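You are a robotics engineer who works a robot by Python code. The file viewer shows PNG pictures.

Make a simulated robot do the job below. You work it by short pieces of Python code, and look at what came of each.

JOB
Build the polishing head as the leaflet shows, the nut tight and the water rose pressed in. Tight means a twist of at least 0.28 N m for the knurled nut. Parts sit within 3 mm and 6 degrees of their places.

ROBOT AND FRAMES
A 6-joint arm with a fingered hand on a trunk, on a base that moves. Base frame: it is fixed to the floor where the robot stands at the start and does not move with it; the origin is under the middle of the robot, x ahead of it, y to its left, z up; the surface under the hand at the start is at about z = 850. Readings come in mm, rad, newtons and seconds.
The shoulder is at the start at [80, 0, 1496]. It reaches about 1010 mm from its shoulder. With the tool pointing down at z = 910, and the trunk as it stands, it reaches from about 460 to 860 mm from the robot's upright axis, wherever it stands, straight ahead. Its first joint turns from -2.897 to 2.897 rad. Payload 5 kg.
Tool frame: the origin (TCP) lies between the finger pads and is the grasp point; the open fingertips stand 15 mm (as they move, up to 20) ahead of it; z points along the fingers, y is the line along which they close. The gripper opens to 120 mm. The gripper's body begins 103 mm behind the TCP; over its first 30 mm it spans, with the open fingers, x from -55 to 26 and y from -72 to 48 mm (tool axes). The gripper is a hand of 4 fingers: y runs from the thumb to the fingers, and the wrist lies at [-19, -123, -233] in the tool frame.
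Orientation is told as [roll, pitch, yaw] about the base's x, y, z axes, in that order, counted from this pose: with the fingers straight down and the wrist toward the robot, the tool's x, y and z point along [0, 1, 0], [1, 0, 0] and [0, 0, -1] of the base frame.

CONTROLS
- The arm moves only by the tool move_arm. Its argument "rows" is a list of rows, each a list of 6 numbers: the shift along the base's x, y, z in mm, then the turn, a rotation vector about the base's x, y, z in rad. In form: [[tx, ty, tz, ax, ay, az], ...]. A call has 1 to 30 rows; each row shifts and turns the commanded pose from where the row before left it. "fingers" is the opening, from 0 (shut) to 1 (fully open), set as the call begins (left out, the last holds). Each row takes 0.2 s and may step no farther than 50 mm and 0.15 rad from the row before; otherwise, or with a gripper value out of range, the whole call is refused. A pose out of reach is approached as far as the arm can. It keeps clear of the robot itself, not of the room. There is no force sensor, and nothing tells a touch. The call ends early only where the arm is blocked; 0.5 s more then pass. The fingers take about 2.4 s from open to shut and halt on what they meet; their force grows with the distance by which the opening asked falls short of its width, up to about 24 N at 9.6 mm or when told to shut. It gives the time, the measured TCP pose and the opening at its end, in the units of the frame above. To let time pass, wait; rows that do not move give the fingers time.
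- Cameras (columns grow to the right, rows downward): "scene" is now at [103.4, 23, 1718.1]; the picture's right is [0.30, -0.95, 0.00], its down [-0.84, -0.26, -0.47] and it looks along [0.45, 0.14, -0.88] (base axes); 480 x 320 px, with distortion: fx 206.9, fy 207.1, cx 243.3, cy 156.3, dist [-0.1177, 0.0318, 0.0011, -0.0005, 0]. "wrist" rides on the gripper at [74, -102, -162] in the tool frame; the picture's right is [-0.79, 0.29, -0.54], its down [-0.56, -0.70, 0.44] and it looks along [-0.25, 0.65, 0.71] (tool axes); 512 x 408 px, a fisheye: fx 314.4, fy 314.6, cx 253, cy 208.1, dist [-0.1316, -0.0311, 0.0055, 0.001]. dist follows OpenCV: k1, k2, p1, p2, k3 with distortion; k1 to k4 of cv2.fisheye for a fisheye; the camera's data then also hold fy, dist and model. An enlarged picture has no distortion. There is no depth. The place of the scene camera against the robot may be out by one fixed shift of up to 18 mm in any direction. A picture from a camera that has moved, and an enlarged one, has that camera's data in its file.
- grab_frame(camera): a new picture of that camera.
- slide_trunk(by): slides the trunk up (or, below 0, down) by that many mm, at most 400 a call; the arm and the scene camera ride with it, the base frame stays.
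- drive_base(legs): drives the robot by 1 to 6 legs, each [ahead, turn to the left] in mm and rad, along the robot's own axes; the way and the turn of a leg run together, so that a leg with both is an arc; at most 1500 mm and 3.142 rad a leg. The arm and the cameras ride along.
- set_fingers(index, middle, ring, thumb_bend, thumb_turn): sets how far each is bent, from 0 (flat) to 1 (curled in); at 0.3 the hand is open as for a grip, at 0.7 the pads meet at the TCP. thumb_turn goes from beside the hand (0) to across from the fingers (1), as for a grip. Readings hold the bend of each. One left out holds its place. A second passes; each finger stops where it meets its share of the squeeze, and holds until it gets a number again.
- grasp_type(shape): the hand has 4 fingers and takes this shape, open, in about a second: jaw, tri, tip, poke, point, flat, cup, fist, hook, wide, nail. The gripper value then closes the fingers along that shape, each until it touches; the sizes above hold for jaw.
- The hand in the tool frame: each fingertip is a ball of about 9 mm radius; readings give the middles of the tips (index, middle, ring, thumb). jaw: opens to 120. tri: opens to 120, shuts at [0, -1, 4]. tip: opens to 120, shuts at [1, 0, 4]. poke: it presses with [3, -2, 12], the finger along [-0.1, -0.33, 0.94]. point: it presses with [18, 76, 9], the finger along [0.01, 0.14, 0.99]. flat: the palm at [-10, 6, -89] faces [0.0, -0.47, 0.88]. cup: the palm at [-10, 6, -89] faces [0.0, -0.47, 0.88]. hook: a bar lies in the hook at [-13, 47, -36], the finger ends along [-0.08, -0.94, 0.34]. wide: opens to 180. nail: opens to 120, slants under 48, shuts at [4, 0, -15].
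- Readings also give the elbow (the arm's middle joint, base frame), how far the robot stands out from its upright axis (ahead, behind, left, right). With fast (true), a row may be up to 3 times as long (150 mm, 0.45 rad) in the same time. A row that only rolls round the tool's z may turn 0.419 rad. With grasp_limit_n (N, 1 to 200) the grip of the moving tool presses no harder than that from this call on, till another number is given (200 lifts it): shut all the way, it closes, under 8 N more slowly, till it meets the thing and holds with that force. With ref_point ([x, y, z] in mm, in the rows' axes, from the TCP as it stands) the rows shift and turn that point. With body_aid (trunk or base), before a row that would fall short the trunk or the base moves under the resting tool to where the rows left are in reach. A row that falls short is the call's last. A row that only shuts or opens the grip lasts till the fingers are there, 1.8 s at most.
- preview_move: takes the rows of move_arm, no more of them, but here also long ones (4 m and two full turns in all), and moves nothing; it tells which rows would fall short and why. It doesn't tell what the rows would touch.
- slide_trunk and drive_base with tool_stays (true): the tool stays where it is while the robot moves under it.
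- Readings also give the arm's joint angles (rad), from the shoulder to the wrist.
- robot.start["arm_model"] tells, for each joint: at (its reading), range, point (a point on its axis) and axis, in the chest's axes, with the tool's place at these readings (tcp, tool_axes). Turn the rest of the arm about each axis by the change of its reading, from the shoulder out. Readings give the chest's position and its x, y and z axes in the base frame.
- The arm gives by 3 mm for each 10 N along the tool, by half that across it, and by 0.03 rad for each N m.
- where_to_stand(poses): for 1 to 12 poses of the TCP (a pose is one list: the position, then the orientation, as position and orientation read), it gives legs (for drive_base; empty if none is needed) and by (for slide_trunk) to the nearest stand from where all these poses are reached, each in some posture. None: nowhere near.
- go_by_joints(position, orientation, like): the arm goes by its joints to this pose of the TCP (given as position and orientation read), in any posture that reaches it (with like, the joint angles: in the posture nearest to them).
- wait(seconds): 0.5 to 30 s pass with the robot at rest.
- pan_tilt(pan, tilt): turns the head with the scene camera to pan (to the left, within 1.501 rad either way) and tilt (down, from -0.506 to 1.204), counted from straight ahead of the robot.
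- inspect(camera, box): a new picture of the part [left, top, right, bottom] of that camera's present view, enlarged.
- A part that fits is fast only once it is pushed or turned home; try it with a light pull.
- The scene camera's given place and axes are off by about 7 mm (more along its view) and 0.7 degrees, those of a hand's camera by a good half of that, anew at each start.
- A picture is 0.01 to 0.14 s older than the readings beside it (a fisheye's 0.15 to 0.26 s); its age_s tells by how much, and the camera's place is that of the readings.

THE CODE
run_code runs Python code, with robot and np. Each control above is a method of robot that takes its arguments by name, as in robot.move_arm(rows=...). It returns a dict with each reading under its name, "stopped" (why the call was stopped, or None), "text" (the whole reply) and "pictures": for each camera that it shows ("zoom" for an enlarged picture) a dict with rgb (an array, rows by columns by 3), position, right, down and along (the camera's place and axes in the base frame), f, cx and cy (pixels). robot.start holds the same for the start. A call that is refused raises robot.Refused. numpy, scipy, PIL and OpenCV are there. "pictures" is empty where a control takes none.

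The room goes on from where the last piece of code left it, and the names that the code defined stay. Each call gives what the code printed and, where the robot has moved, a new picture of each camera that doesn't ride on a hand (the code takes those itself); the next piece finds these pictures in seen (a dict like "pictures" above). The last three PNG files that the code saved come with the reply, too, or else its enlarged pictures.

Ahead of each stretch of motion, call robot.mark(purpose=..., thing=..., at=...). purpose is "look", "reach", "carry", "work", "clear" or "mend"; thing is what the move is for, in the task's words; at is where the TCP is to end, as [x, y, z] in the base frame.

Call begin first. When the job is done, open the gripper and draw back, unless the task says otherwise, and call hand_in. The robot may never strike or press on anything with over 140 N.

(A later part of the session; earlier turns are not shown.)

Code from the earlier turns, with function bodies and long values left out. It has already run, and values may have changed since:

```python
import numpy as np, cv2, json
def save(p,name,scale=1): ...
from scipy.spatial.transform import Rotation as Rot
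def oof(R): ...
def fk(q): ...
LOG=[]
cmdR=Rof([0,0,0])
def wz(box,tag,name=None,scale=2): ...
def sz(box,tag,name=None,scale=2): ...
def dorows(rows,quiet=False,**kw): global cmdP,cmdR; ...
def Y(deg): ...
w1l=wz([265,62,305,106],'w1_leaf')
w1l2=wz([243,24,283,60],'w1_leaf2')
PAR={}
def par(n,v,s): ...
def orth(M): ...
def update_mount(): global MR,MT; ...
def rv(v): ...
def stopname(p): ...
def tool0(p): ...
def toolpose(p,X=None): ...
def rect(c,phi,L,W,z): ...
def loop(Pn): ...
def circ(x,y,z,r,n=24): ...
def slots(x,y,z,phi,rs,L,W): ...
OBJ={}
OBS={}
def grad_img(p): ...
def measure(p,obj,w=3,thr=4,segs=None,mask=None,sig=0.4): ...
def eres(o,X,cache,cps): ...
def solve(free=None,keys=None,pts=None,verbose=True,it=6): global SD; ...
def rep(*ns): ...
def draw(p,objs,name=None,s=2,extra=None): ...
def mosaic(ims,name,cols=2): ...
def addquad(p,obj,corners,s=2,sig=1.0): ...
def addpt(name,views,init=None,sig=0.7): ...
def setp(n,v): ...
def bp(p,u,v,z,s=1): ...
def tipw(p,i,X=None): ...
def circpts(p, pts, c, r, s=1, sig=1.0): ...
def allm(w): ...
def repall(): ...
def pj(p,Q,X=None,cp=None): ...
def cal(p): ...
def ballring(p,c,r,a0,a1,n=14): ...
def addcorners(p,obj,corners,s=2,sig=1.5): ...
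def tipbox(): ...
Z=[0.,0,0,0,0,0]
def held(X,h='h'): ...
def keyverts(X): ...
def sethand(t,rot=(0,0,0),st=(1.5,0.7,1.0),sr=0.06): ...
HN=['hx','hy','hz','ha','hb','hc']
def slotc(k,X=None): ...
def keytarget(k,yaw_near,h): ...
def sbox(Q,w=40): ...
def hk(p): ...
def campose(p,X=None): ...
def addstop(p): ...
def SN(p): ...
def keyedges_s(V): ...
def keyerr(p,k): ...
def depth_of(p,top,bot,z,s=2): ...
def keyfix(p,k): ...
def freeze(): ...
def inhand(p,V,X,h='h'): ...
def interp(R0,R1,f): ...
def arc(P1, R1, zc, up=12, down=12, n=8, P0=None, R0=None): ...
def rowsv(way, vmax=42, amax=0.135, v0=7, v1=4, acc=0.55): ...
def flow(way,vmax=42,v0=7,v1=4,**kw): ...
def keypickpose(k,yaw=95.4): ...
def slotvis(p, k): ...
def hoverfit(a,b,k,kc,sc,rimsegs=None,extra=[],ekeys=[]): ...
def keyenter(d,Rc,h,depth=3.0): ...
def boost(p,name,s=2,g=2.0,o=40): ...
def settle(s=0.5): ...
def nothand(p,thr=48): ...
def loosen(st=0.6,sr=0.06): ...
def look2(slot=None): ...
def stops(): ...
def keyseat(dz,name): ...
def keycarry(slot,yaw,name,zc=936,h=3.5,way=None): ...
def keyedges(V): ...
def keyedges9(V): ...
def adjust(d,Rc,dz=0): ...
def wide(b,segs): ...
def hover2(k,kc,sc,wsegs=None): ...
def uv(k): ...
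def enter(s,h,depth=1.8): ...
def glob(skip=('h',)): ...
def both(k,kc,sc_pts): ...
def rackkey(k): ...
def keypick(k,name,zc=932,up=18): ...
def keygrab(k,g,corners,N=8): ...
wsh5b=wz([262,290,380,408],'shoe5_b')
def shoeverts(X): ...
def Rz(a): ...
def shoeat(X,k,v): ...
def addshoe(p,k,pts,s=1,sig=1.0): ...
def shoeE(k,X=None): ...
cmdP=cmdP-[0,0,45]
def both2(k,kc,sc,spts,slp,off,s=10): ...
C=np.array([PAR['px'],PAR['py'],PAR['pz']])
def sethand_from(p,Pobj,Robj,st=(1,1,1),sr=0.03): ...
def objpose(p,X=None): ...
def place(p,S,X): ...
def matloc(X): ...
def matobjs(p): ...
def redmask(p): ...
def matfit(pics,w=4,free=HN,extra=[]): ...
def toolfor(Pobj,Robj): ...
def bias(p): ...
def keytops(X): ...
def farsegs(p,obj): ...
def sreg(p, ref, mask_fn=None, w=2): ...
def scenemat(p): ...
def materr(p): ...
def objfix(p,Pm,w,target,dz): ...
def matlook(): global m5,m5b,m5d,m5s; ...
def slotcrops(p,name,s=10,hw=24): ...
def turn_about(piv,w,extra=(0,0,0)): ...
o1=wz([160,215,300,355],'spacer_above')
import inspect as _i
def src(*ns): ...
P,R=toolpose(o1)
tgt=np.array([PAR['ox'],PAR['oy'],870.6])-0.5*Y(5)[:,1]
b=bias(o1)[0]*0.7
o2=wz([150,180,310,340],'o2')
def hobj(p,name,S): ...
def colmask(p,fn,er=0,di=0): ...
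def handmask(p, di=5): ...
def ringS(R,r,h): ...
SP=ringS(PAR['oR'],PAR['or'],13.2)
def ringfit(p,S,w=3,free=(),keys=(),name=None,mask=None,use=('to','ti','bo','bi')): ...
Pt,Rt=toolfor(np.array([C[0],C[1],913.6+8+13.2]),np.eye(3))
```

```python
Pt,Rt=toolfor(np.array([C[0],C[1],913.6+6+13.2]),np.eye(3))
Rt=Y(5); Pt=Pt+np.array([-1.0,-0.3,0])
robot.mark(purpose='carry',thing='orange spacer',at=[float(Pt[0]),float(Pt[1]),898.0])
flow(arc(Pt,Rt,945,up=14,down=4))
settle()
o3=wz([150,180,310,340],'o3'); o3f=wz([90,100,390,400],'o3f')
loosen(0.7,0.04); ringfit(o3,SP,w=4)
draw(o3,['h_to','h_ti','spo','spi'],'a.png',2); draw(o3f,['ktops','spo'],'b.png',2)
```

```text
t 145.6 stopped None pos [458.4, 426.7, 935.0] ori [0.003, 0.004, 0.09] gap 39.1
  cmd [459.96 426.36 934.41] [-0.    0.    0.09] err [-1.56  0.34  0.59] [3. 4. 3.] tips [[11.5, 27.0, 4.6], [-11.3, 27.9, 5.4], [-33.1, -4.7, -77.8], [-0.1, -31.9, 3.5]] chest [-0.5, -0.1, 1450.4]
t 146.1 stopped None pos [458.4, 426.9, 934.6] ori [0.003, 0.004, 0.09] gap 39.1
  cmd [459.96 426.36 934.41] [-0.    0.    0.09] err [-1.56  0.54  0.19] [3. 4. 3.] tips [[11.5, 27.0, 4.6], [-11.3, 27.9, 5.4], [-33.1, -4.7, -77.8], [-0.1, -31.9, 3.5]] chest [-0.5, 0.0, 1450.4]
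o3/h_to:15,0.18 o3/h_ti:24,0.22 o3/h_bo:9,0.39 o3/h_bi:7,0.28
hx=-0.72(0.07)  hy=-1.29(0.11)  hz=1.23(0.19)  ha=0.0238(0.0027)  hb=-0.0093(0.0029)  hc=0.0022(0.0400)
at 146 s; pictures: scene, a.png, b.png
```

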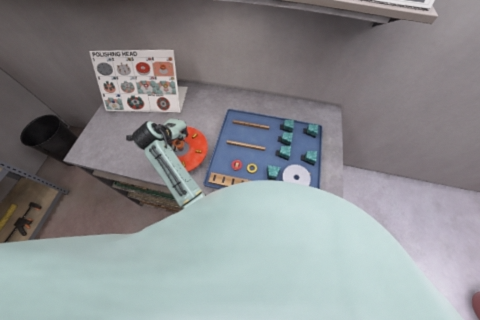

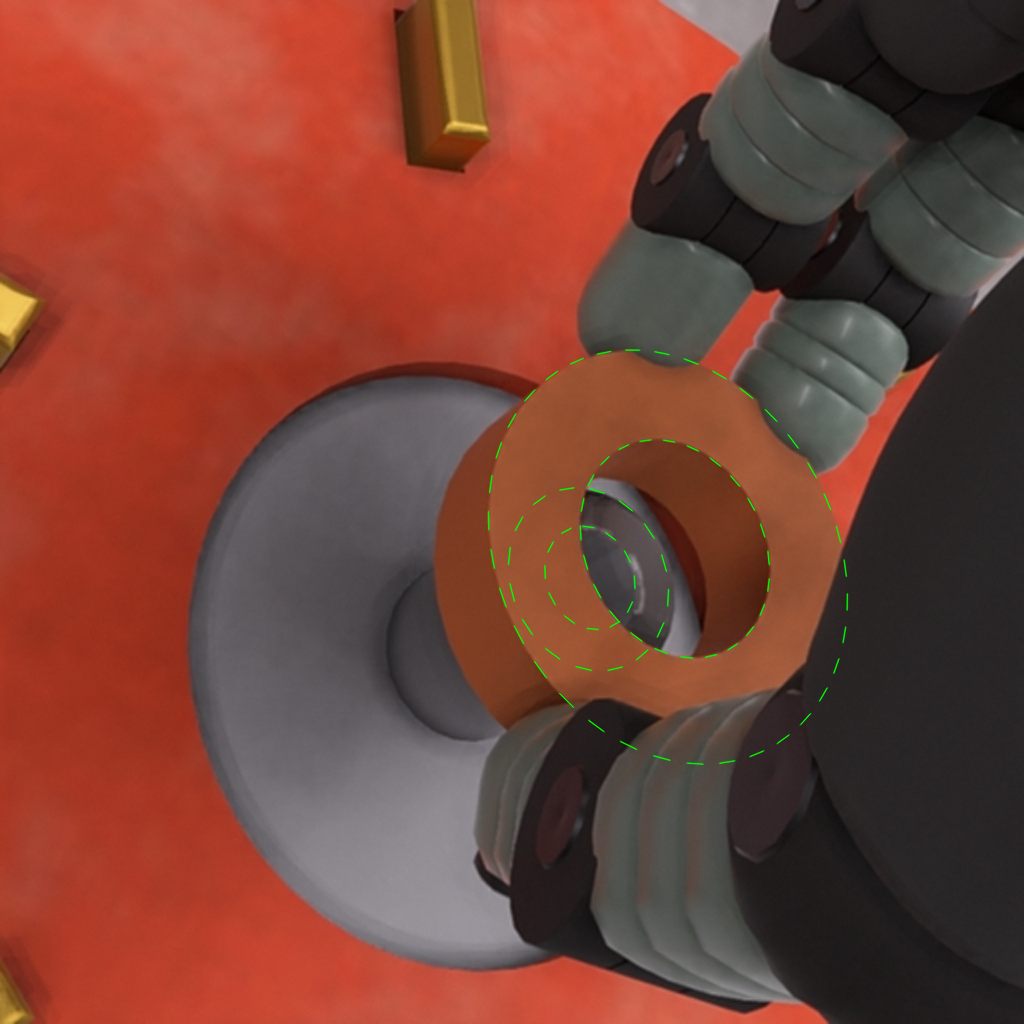

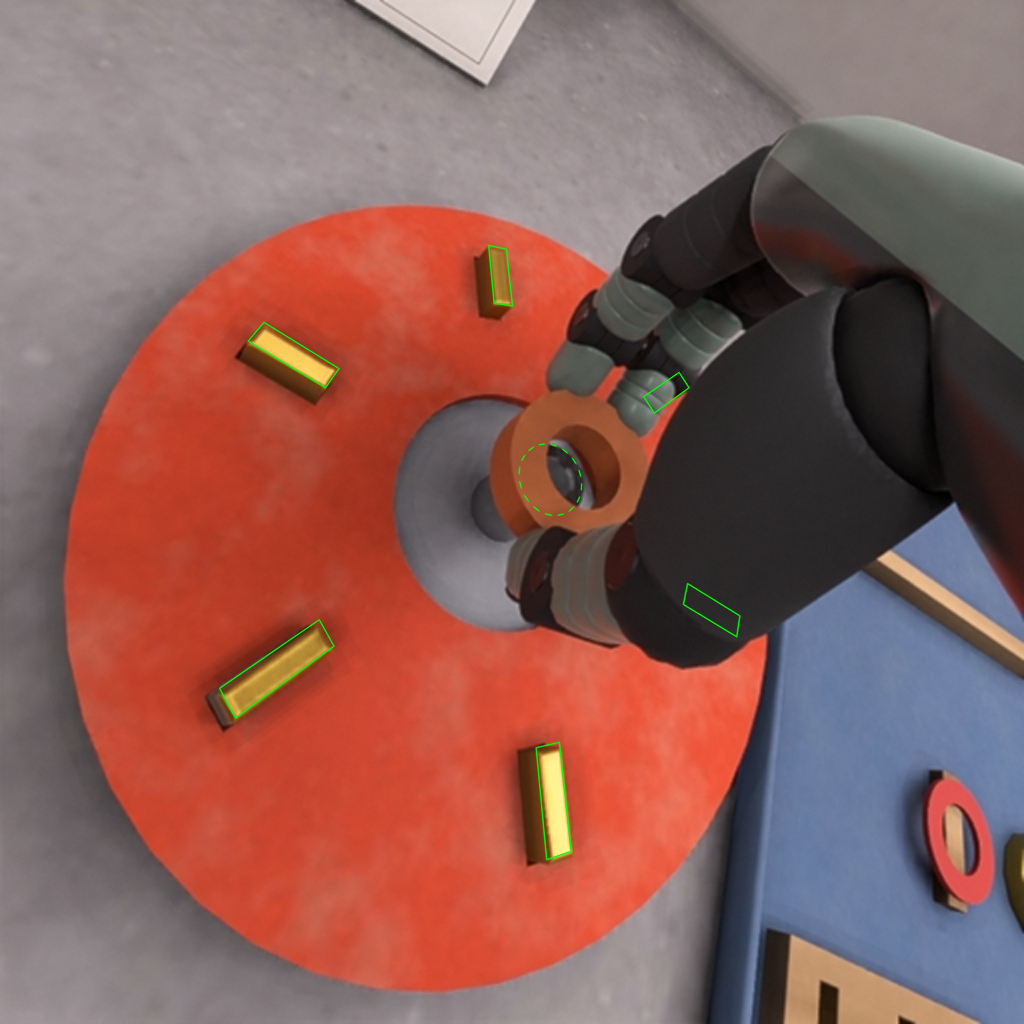

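```python
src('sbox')
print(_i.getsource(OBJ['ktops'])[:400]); 
par('sR',12.0,0.3)
OBJ['spb']=lambda X: circ(X['px'],X['py'],X['pz'],X['sR'],24)
par('Mx',C[0]-0.5,1.0); par('My',C[1],1.0)
OBJ['Mrim']=lambda X: circ(X['Mx'],X['My'],X['pz']+X['mt'],X['mR'],60)
OBJ['Mhole']=lambda X: circ(X['Mx'],X['My'],X['pz']+X['mt'],X['mr'],36)
def facing(p,obj,lo,hi,cen=None):
    W=OBJ[obj](PAR).mean(1); cen=W.mean(0) if cen is None else cen; rad=(W-cen)[:,:2]; rad/=np.linalg.norm(rad,axis=1)[:,None]
    v=(campose(p)[0]-W)[:,:2]; v/=np.linalg.norm(v,axis=1)[:,None]; c=(rad*v).sum(1); return np.where((c>=lo)&(c<=hi))[0]
def polymask(p,S,grow=3,base=None):
    m=np.zeros(p['rgb'].shape[:2],np.uint8); cv2.fillConvexPoly(m,cv2.convexHull(np.round(pj(p,S.reshape(-1,3))).astype(np.int32)),1)
    if grow>0: m=cv2.dilate(m,np.ones((2*grow+1,2*grow+1),np.uint8))
    if grow<0: m=cv2.erode(m,np.ones((1-2*grow,1-2*grow),np.uint8))
    return m>0
ks=[]
for p in (o3,o3f):
    held_m=polymask(p,place(p,np.concatenate([SP['to'],SP['bo']]),PAR),4); m=handmask(p)&~held_m
    measure(p,'ktops',w=3,mask=m); measure(p,'Mrim',w=3,mask=m); measure(p,'Mhole',w=3,mask=m); 
    ks+=[(p['i'],n) for n in ('ktops','Mrim','Mhole')]
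m=handmask(o3)&~polymask(o3,place(o3,np.concatenate([SP['to'],SP['bo']]),PAR),4)
measure(o3,'spb',w=4,mask=m,segs=facing(o3,'spb',0.2,1)); ks.append((o3['i'],'spb'))
solve(SN(o3)+['Mx','My','sR'],ks,[]); rep(*SN(o3),'Mx','My','sR')
ringfit(o3,SP,w=2)
Po,Ro=objpose(o3); print('top',Po,'bottom',Po-13.2*Ro[:,2],'err',Po-13.2*Ro[:,2]-[C[0],C[1],913.6],Rot.from_matrix(Ro).as_rotvec())
draw(o3,['Mhole','spb','spo','spi','ktops'],'a.png',2); draw(o3f,['ktops','Mrim','Mhole'],'b.png',2)
```

```text
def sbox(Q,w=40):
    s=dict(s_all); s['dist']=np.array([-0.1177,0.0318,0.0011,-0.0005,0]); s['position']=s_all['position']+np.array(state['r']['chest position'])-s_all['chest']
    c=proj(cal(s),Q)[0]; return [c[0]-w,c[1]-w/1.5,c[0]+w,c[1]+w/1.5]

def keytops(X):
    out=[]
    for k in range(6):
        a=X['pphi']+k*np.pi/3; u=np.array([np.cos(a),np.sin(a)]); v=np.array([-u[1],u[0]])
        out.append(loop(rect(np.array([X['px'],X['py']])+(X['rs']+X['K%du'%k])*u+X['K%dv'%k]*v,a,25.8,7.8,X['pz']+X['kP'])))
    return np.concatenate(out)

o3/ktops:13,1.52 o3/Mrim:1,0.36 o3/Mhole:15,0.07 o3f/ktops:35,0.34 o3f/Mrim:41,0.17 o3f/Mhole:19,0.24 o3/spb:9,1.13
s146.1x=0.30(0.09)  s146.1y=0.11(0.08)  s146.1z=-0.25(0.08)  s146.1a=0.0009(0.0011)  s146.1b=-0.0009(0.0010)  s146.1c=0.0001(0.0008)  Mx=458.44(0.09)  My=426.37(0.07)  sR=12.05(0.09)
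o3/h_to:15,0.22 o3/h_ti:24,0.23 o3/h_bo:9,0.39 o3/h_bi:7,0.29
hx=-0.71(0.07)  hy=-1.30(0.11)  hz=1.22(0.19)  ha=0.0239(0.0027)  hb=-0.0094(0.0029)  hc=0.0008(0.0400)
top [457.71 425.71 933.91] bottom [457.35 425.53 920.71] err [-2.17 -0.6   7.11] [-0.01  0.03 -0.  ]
at 146 s; pictures: a.png, b.png
```

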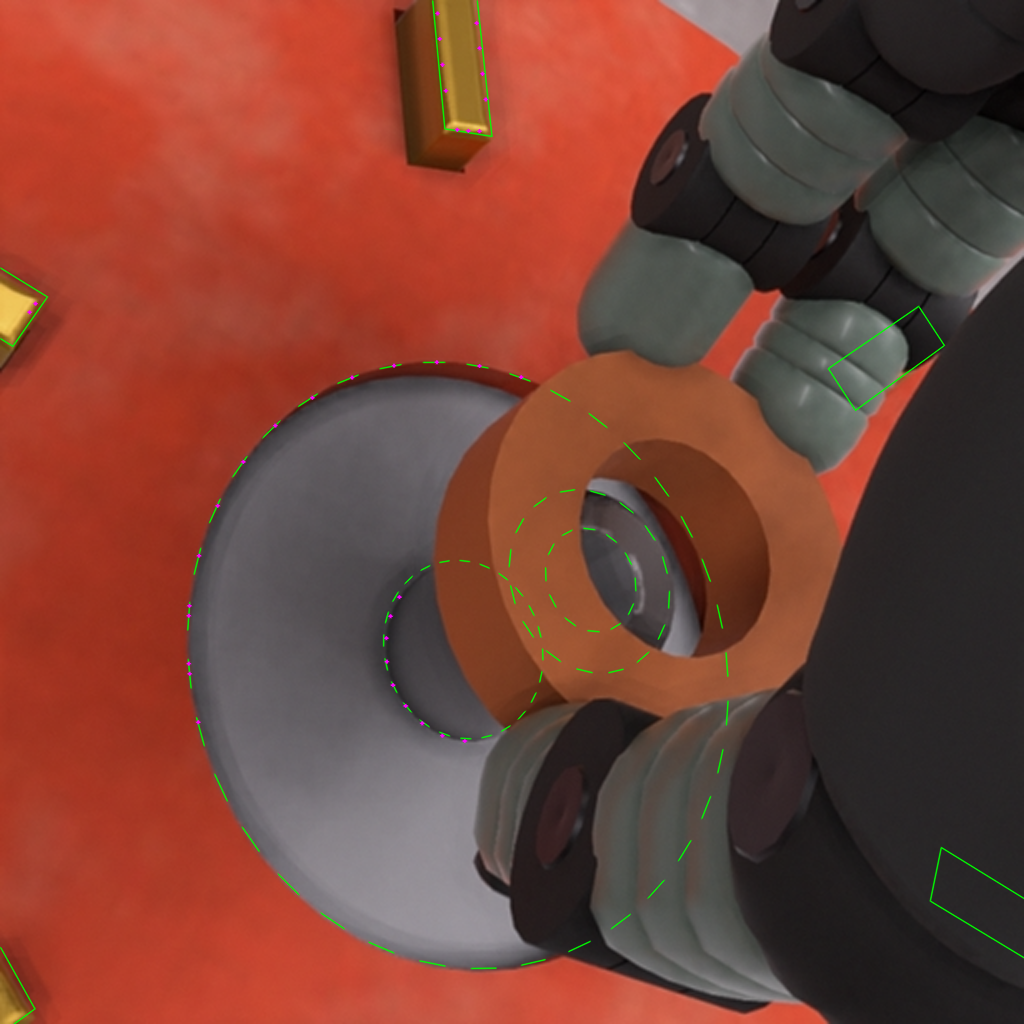

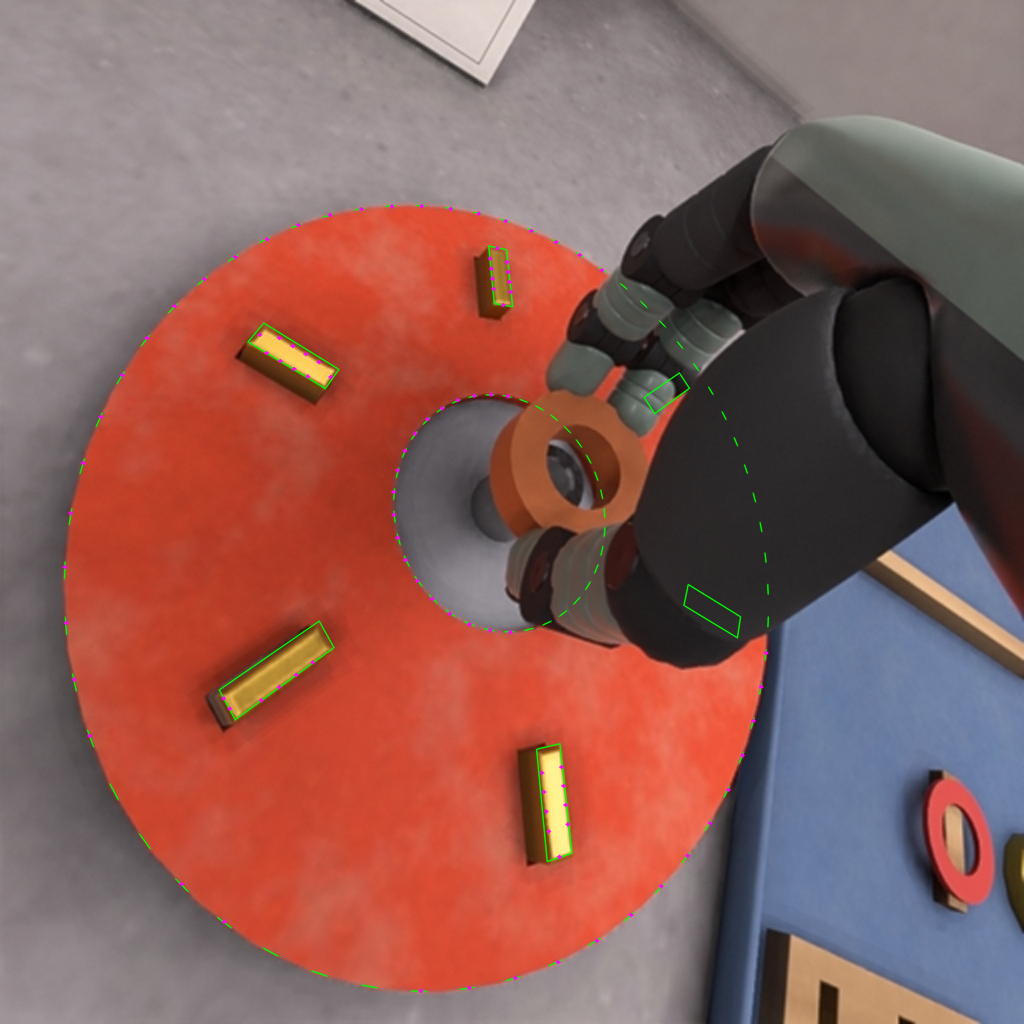

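```python
def stopfit(ps,hid=None,extra=(),verbose=True,objs=('Mrim','Mhole')):
    ks=[]
    for it in range(2):
        ks=[]
        for p in ps:
            m=handmask(p)
            if hid is not None: m&=~polymask(p,place(p,hid,PAR),4)
            for S in extra: m&=~polymask(p,S,4)
            for n in objs: measure(p,n,w=4 if it==0 else 2,mask=m); ks.append((p['i'],n))
        solve(SN(ps[0]),ks,[],verbose=verbose and it==1)
    if verbose: rep(*SN(ps[0]))
    for k in ks: del OBS[k]
adjust(np.array([2.0,0.5,0]),np.eye(3),-4.5)
o4=wz([150,180,310,340],'o4'); o4f=wz([90,100,390,400],'o4f')
loosen(0.5,0.03); ringfit(o4,SP,w=3)
hid=np.concatenate([SP['to'],SP['bo']])
stopfit([o4,o4f],hid)
Po,Ro=objpose(o4); print('top',Po,'err',Po-13.2*Ro[:,2]-[C[0],C[1],913.6],Rot.from_matrix(Ro).as_rotvec())
draw(o4,['Mhole','spb','spo','spi','h_bi'],'a.png',2)
```

```text
t 147.2 stopped None pos [460.4, 427.4, 931.2] ori [0.003, 0.004, 0.09] gap 39.2
  cmd [461.96 426.86 929.91] [-0.    0.    0.09] err [-1.56  0.54  1.29] [3. 4. 3.] tips [[11.5, 27.0, 4.6], [-11.0, 26.7, 4.2], [-33.1, -4.7, -77.8], [0.4, -31.9, 3.2]] chest [-0.5, 0.1, 1450.4]
o4/h_to:15,0.26 o4/h_ti:24,0.28 o4/h_bo:9,0.47 o4/h_bi:7,0.31
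hx=-0.33(0.07)  hy=-1.38(0.11)  hz=1.29(0.18)  ha=0.0210(0.0027)  hb=-0.0140(0.0029)  hc=0.0010(0.0300)
o4/Mrim:1,0.16 o4/Mhole:27,0.20 o4f/Mrim:46,0.18 o4f/Mhole:21,0.14
s147.2x=0.76(0.05)  s147.2y=-0.38(0.06)  s147.2z=0.24(0.09)  s147.2a=0.0001(0.0011)  s147.2b=-0.0000(0.0009)  s147.2c=0.0000(0.0016)
top [459.73 426.84 929.67] err [-0.1   0.47  2.88] [-0.02  0.02 -0.  ]
at 147 s; pictures: scene, a.png
```

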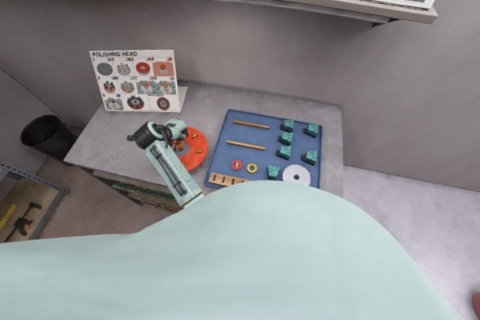

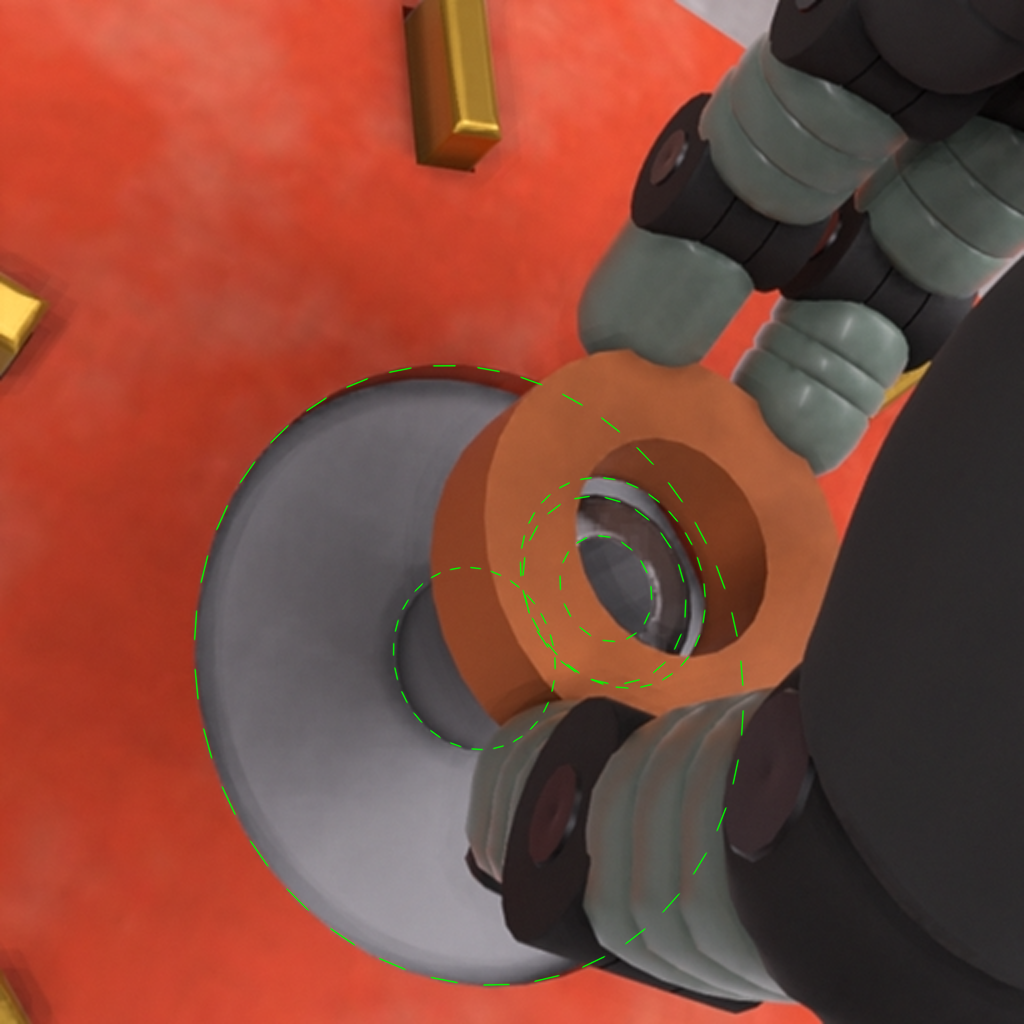

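```python
h0=np.array([PAR[n] for n in HN])
dorows([[0,-0.2,-3,0,0,0],[0,-0.1,-3,0,0,0],[0,0,-3,0,0,0]],quiet=True); settle()
o5=wz([150,180,310,340],'o5'); loosen(1.5,0.08); ringfit(o5,SP,w=5,name='a.png',use=('to','ti','bo'))
h1=np.array([PAR[n] for n in HN]); print(h1-h0)
Po,Ro=objpose(o5); print(Po)
if abs(h1[2]-h0[2])<1.2 and np.abs(h1[3:5]-h0[3:5]).max()<0.05:
    dz=(879.3+3.0+13.2)-Po[2]
    flow([(cmdP+[0,0,dz],cmdR)],v0=6,v1=3,vmax=10); settle()
    o6=wz([150,180,310,340],'o6'); loosen(1.5,0.08); ringfit(o6,SP,w=5,name='b.png',use=('to','ti','bo')); print(objpose(o6)[0])
```

```text
t 148.5 stopped None pos [460.9, 427.0, 921.6] ori [0.003, 0.004, 0.09] gap 39.3
  cmd [461.96 426.56 920.91] [-0.    0.    0.09] err [-1.06  0.44  0.69] [3. 4. 3.] tips [[11.5, 27.0, 4.6], [-10.4, 27.0, 3.1], [-33.1, -4.7, -77.8], [1.5, -33.2, 2.6]] chest [-0.6, 0.0, 1450.4]
o5/h_to:16,0.20 o5/h_ti:24,0.24 o5/h_bo:8,0.34
hx=-0.34(0.12)  hy=-1.64(0.17)  hz=1.12(0.29)  ha=0.0173(0.0040)  hb=-0.0213(0.0038)  hc=0.0381(0.0781)
[-0.   -0.25 -0.17 -0.   -0.01  0.04]
[459.73 426.66 920.67]
t 149.6 stopped None pos [461.1, 426.9, 897.9] ori [0.004, -0.001, 0.089] gap 38.6
  cmd [461.96 426.56 895.74] [-0.    0.    0.09] err [-0.86  0.34  2.16] [ 4. -1.  2.] tips [[10.8, 26.1, 5.5], [-10.4, 27.0, 3.1], [-33.1, -4.7, -77.8], [0.1, -33.3, 3.8]] chest [-1.1, -0.4, 1450.5]
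t 150.1 stopped None pos [461.1, 426.9, 897.8] ori [0.004, -0.002, 0.089] gap 38.6
  cmd [461.96 426.56 895.74] [-0.    0.    0.09] err [-0.86  0.34  2.06] [ 4. -2.  2.] tips [[10.8, 26.1, 5.5], [-10.4, 27.0, 3.1], [-33.1, -4.7, -77.8], [0.1, -31.5, 4.6]] chest [-1.0, -0.3, 1450.4]
o6/h_to:15,0.11 o6/h_ti:10,0.51 o6/h_bo:9,0.20
hx=-0.44(0.23)  hy=-2.68(0.32)  hz=-0.43(0.53)  ha=0.0188(0.0041)  hb=-0.0160(0.0036)  hc=0.0879(0.0682)
[459.43 426.83 899.11]
at 150 s; pictures: scene, a.png, b.png
```

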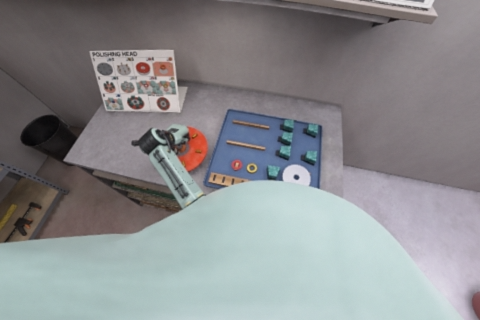

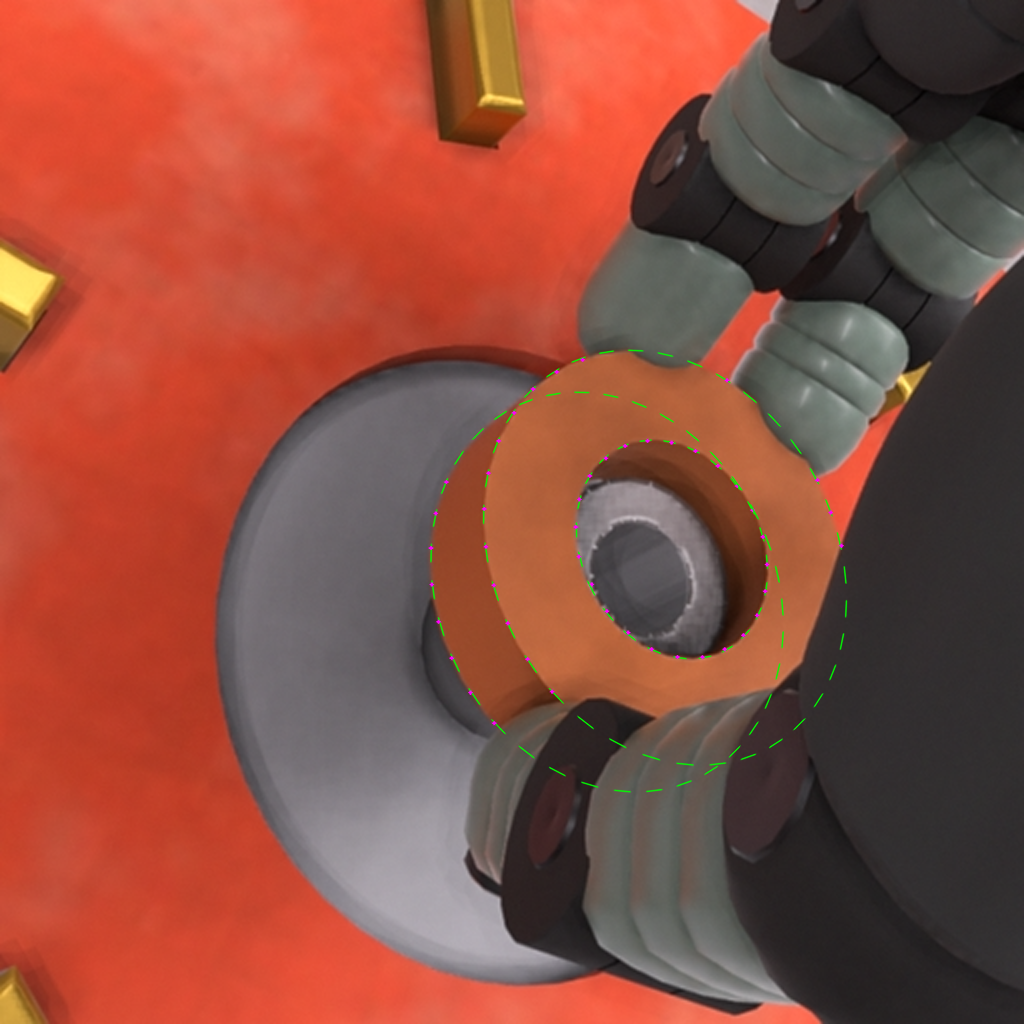

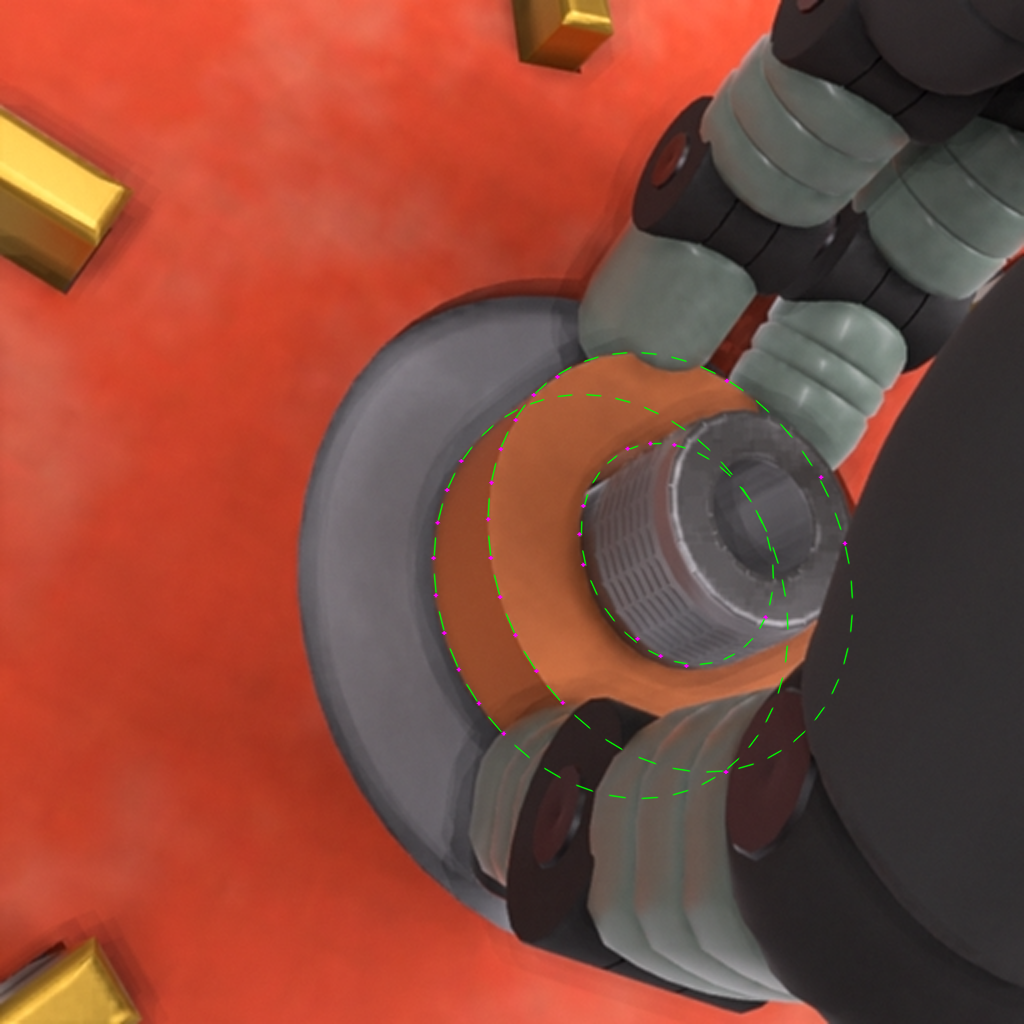

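```python
o6f=wz([90,100,390,400],'o6f','c.png')
spin=np.concatenate([circ(C[0],C[1],913.6,12.3),circ(C[0],C[1],900,12.3)])
sethand([-0.35,-1.7,1.1],[0.018,-0.018,0],st=(1,1,1),sr=0.05)
ringfit(o6,SP,w=3,use=('to','ti','bo'),mask=handmask(o6)&~polymask(o6,spin,2))
stopfit([o6,o6f],hid,extra=[spin]); Po,Ro=objpose(o6); print(Po,Rot.from_matrix(Ro).as_rotvec(),toolpose(o6)[0])
draw(o6,['Mhole','spo','spi','h_to','h_bo','ktops',circ(C[0],C[1],879.3,24,48)],'a.png',2)
s6=sz(sbox(C,30),'s6','b.png',2)
```

```text
o6/h_to:12,0.22 o6/h_ti:5,0.50 o6/h_bo:9,0.23
hx=-0.87(0.13)  hy=-1.87(0.24)  hz=1.14(0.44)  ha=0.0124(0.0054)  hb=-0.0069(0.0055)  hc=-0.0004(0.0500)
o6/Mhole:25,0.14 o6f/Mrim:39,0.18 o6f/Mhole:18,0.22
s150.1x=-0.05(0.04)  s150.1y=-0.04(0.03)  s150.1z=-0.64(0.08)  s150.1a=0.0007(0.0009)  s150.1b=0.0006(0.0011)  s150.1c=0.0000(0.0016)
[460.23 426.44 896.9 ] [-0.01  0.01 -0.  ] [462.01 427.47 898.05]
at 150 s; pictures: c.png, a.png, b.png
```

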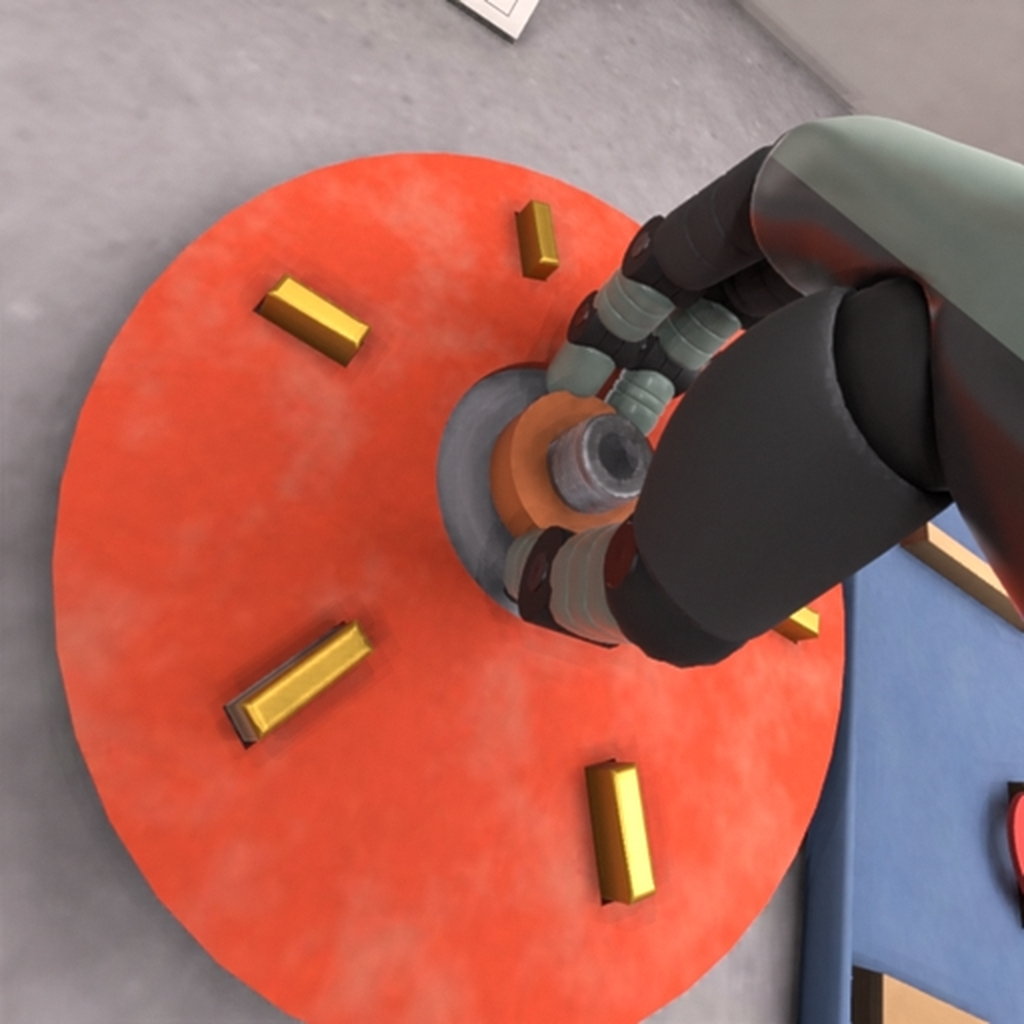

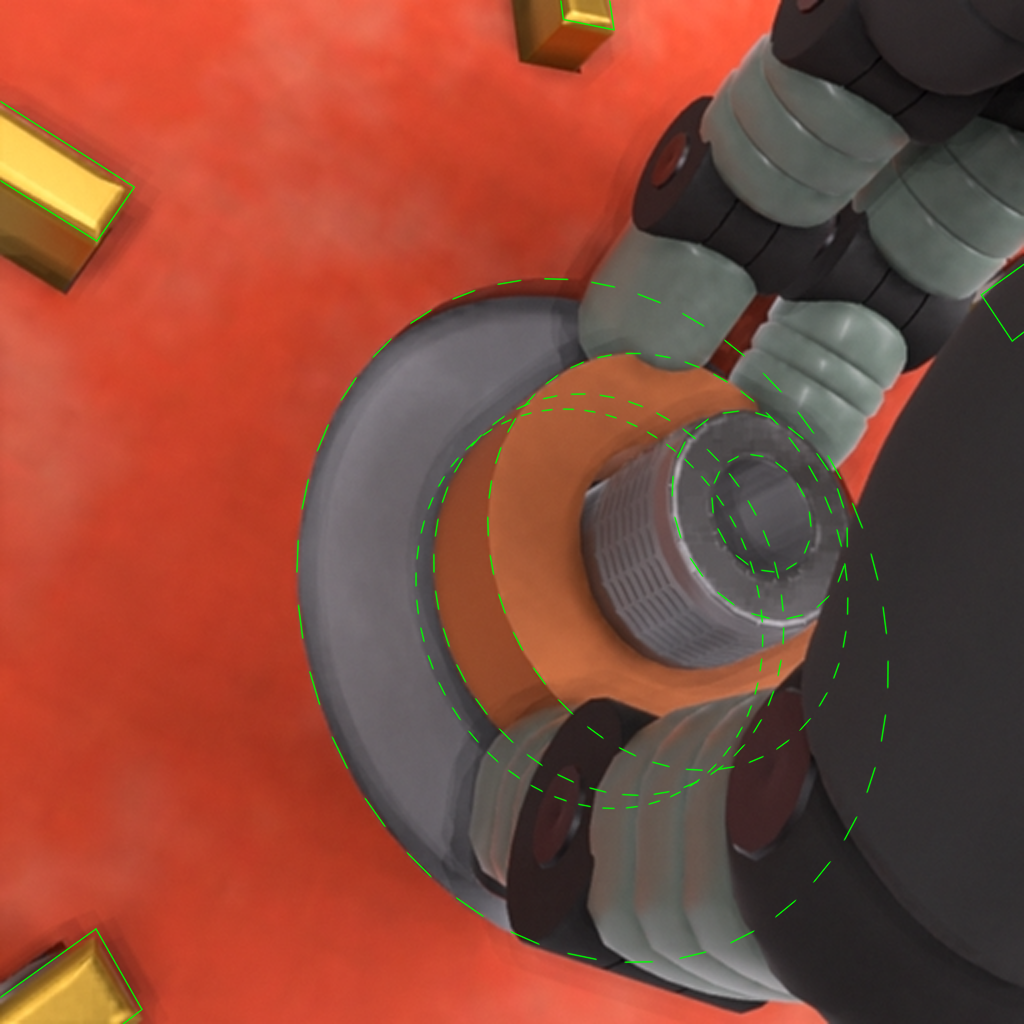

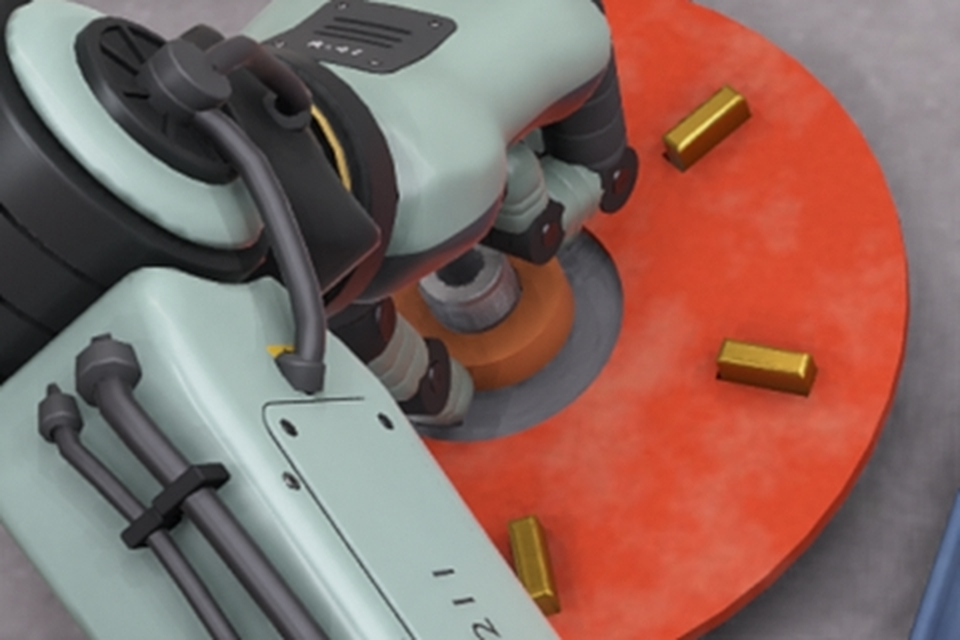

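```python
save(w1l,'a.png',2); save(w1l2,'b.png',2); draw(wsh5b,[shoeE(5)],'c.png',2)
print(w1l['rgb'].shape,w1l2['rgb'].shape, PAR['si'],PAR['siv'],PAR['sh'])
print([(p['i'],p['tag'],p['cam']) for p in LOG if p['i']<45])
```

```text
(512, 512, 3) (512, 512, 3) 1.054139484612637 0.7728615545252698 41.000935055699294
[(0, 's0', 'scene'), (1, 's0_plate', 'scene'), (2, 's0_rack', 'scene'), (3, 's0_mat', 'scene'), (4, 's0_shoes', 'scene'), (5, 'w0', 'wrist'), (6, 'w0_mat', 'wrist'), (7, 'w1', 'wrist'), (8, 's1', 'scene'), (9, 'w1_plate', 'wrist'), (10, 'w1_keys', 'wrist'), (11, 'w1_tips', 'wrist'), (12, 'w1_rings', 'wrist'), (13, 'w1_keys2', 'wrist'), (14, 'w1_leaf', 'wrist'), (15, 'w1_leaf2', 'wrist'), (16, 'w1_spindle', 'wrist'), (17, 'w2', 'wrist'), (18, 'w2_keys', 'wrist'), (19, 'w2_plate', 'wrist'), (20, 'w2_keys2', 'wrist'), (21, 'w2_rings', 'wrist'), (22, 'w2_mat', 'wrist'), (23, 's2_mat', 'scene'), (24, 's0_pp0', 'scene'), (25, 'w2_tips', 'wrist'), (26, 'k0_pre', 'wrist'), (27, 'k0_shut', 'wrist'), (28, 'k0_up', 'wrist'), (29, 'k0_hover', 'wrist'), (30, 'k0_hoverw', 'wrist'), (31, 'k0_hovers', 'scene'), (32, 's3_tray', 'scene'), (33, 's3_nut', 'scene'), (34, 'k0_in', 'wrist'), (35, 'k0_seat', 'wrist'), (36, 'k0_open', 'wrist'), (37, 'k1_pre', 'wrist'), (38, 'k0_done', 'scene'), (39, 'k1_shut', 'wrist'), (40, 'hover2', 'wrist'), (41, 'hoverw2', 'wrist'), (42, 'hovers2', 'scene'), (43, 'enter', 'wrist'), (44, 'enterw', 'wrist')]
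at 150 s; pictures: a.png, b.png, c.png
```

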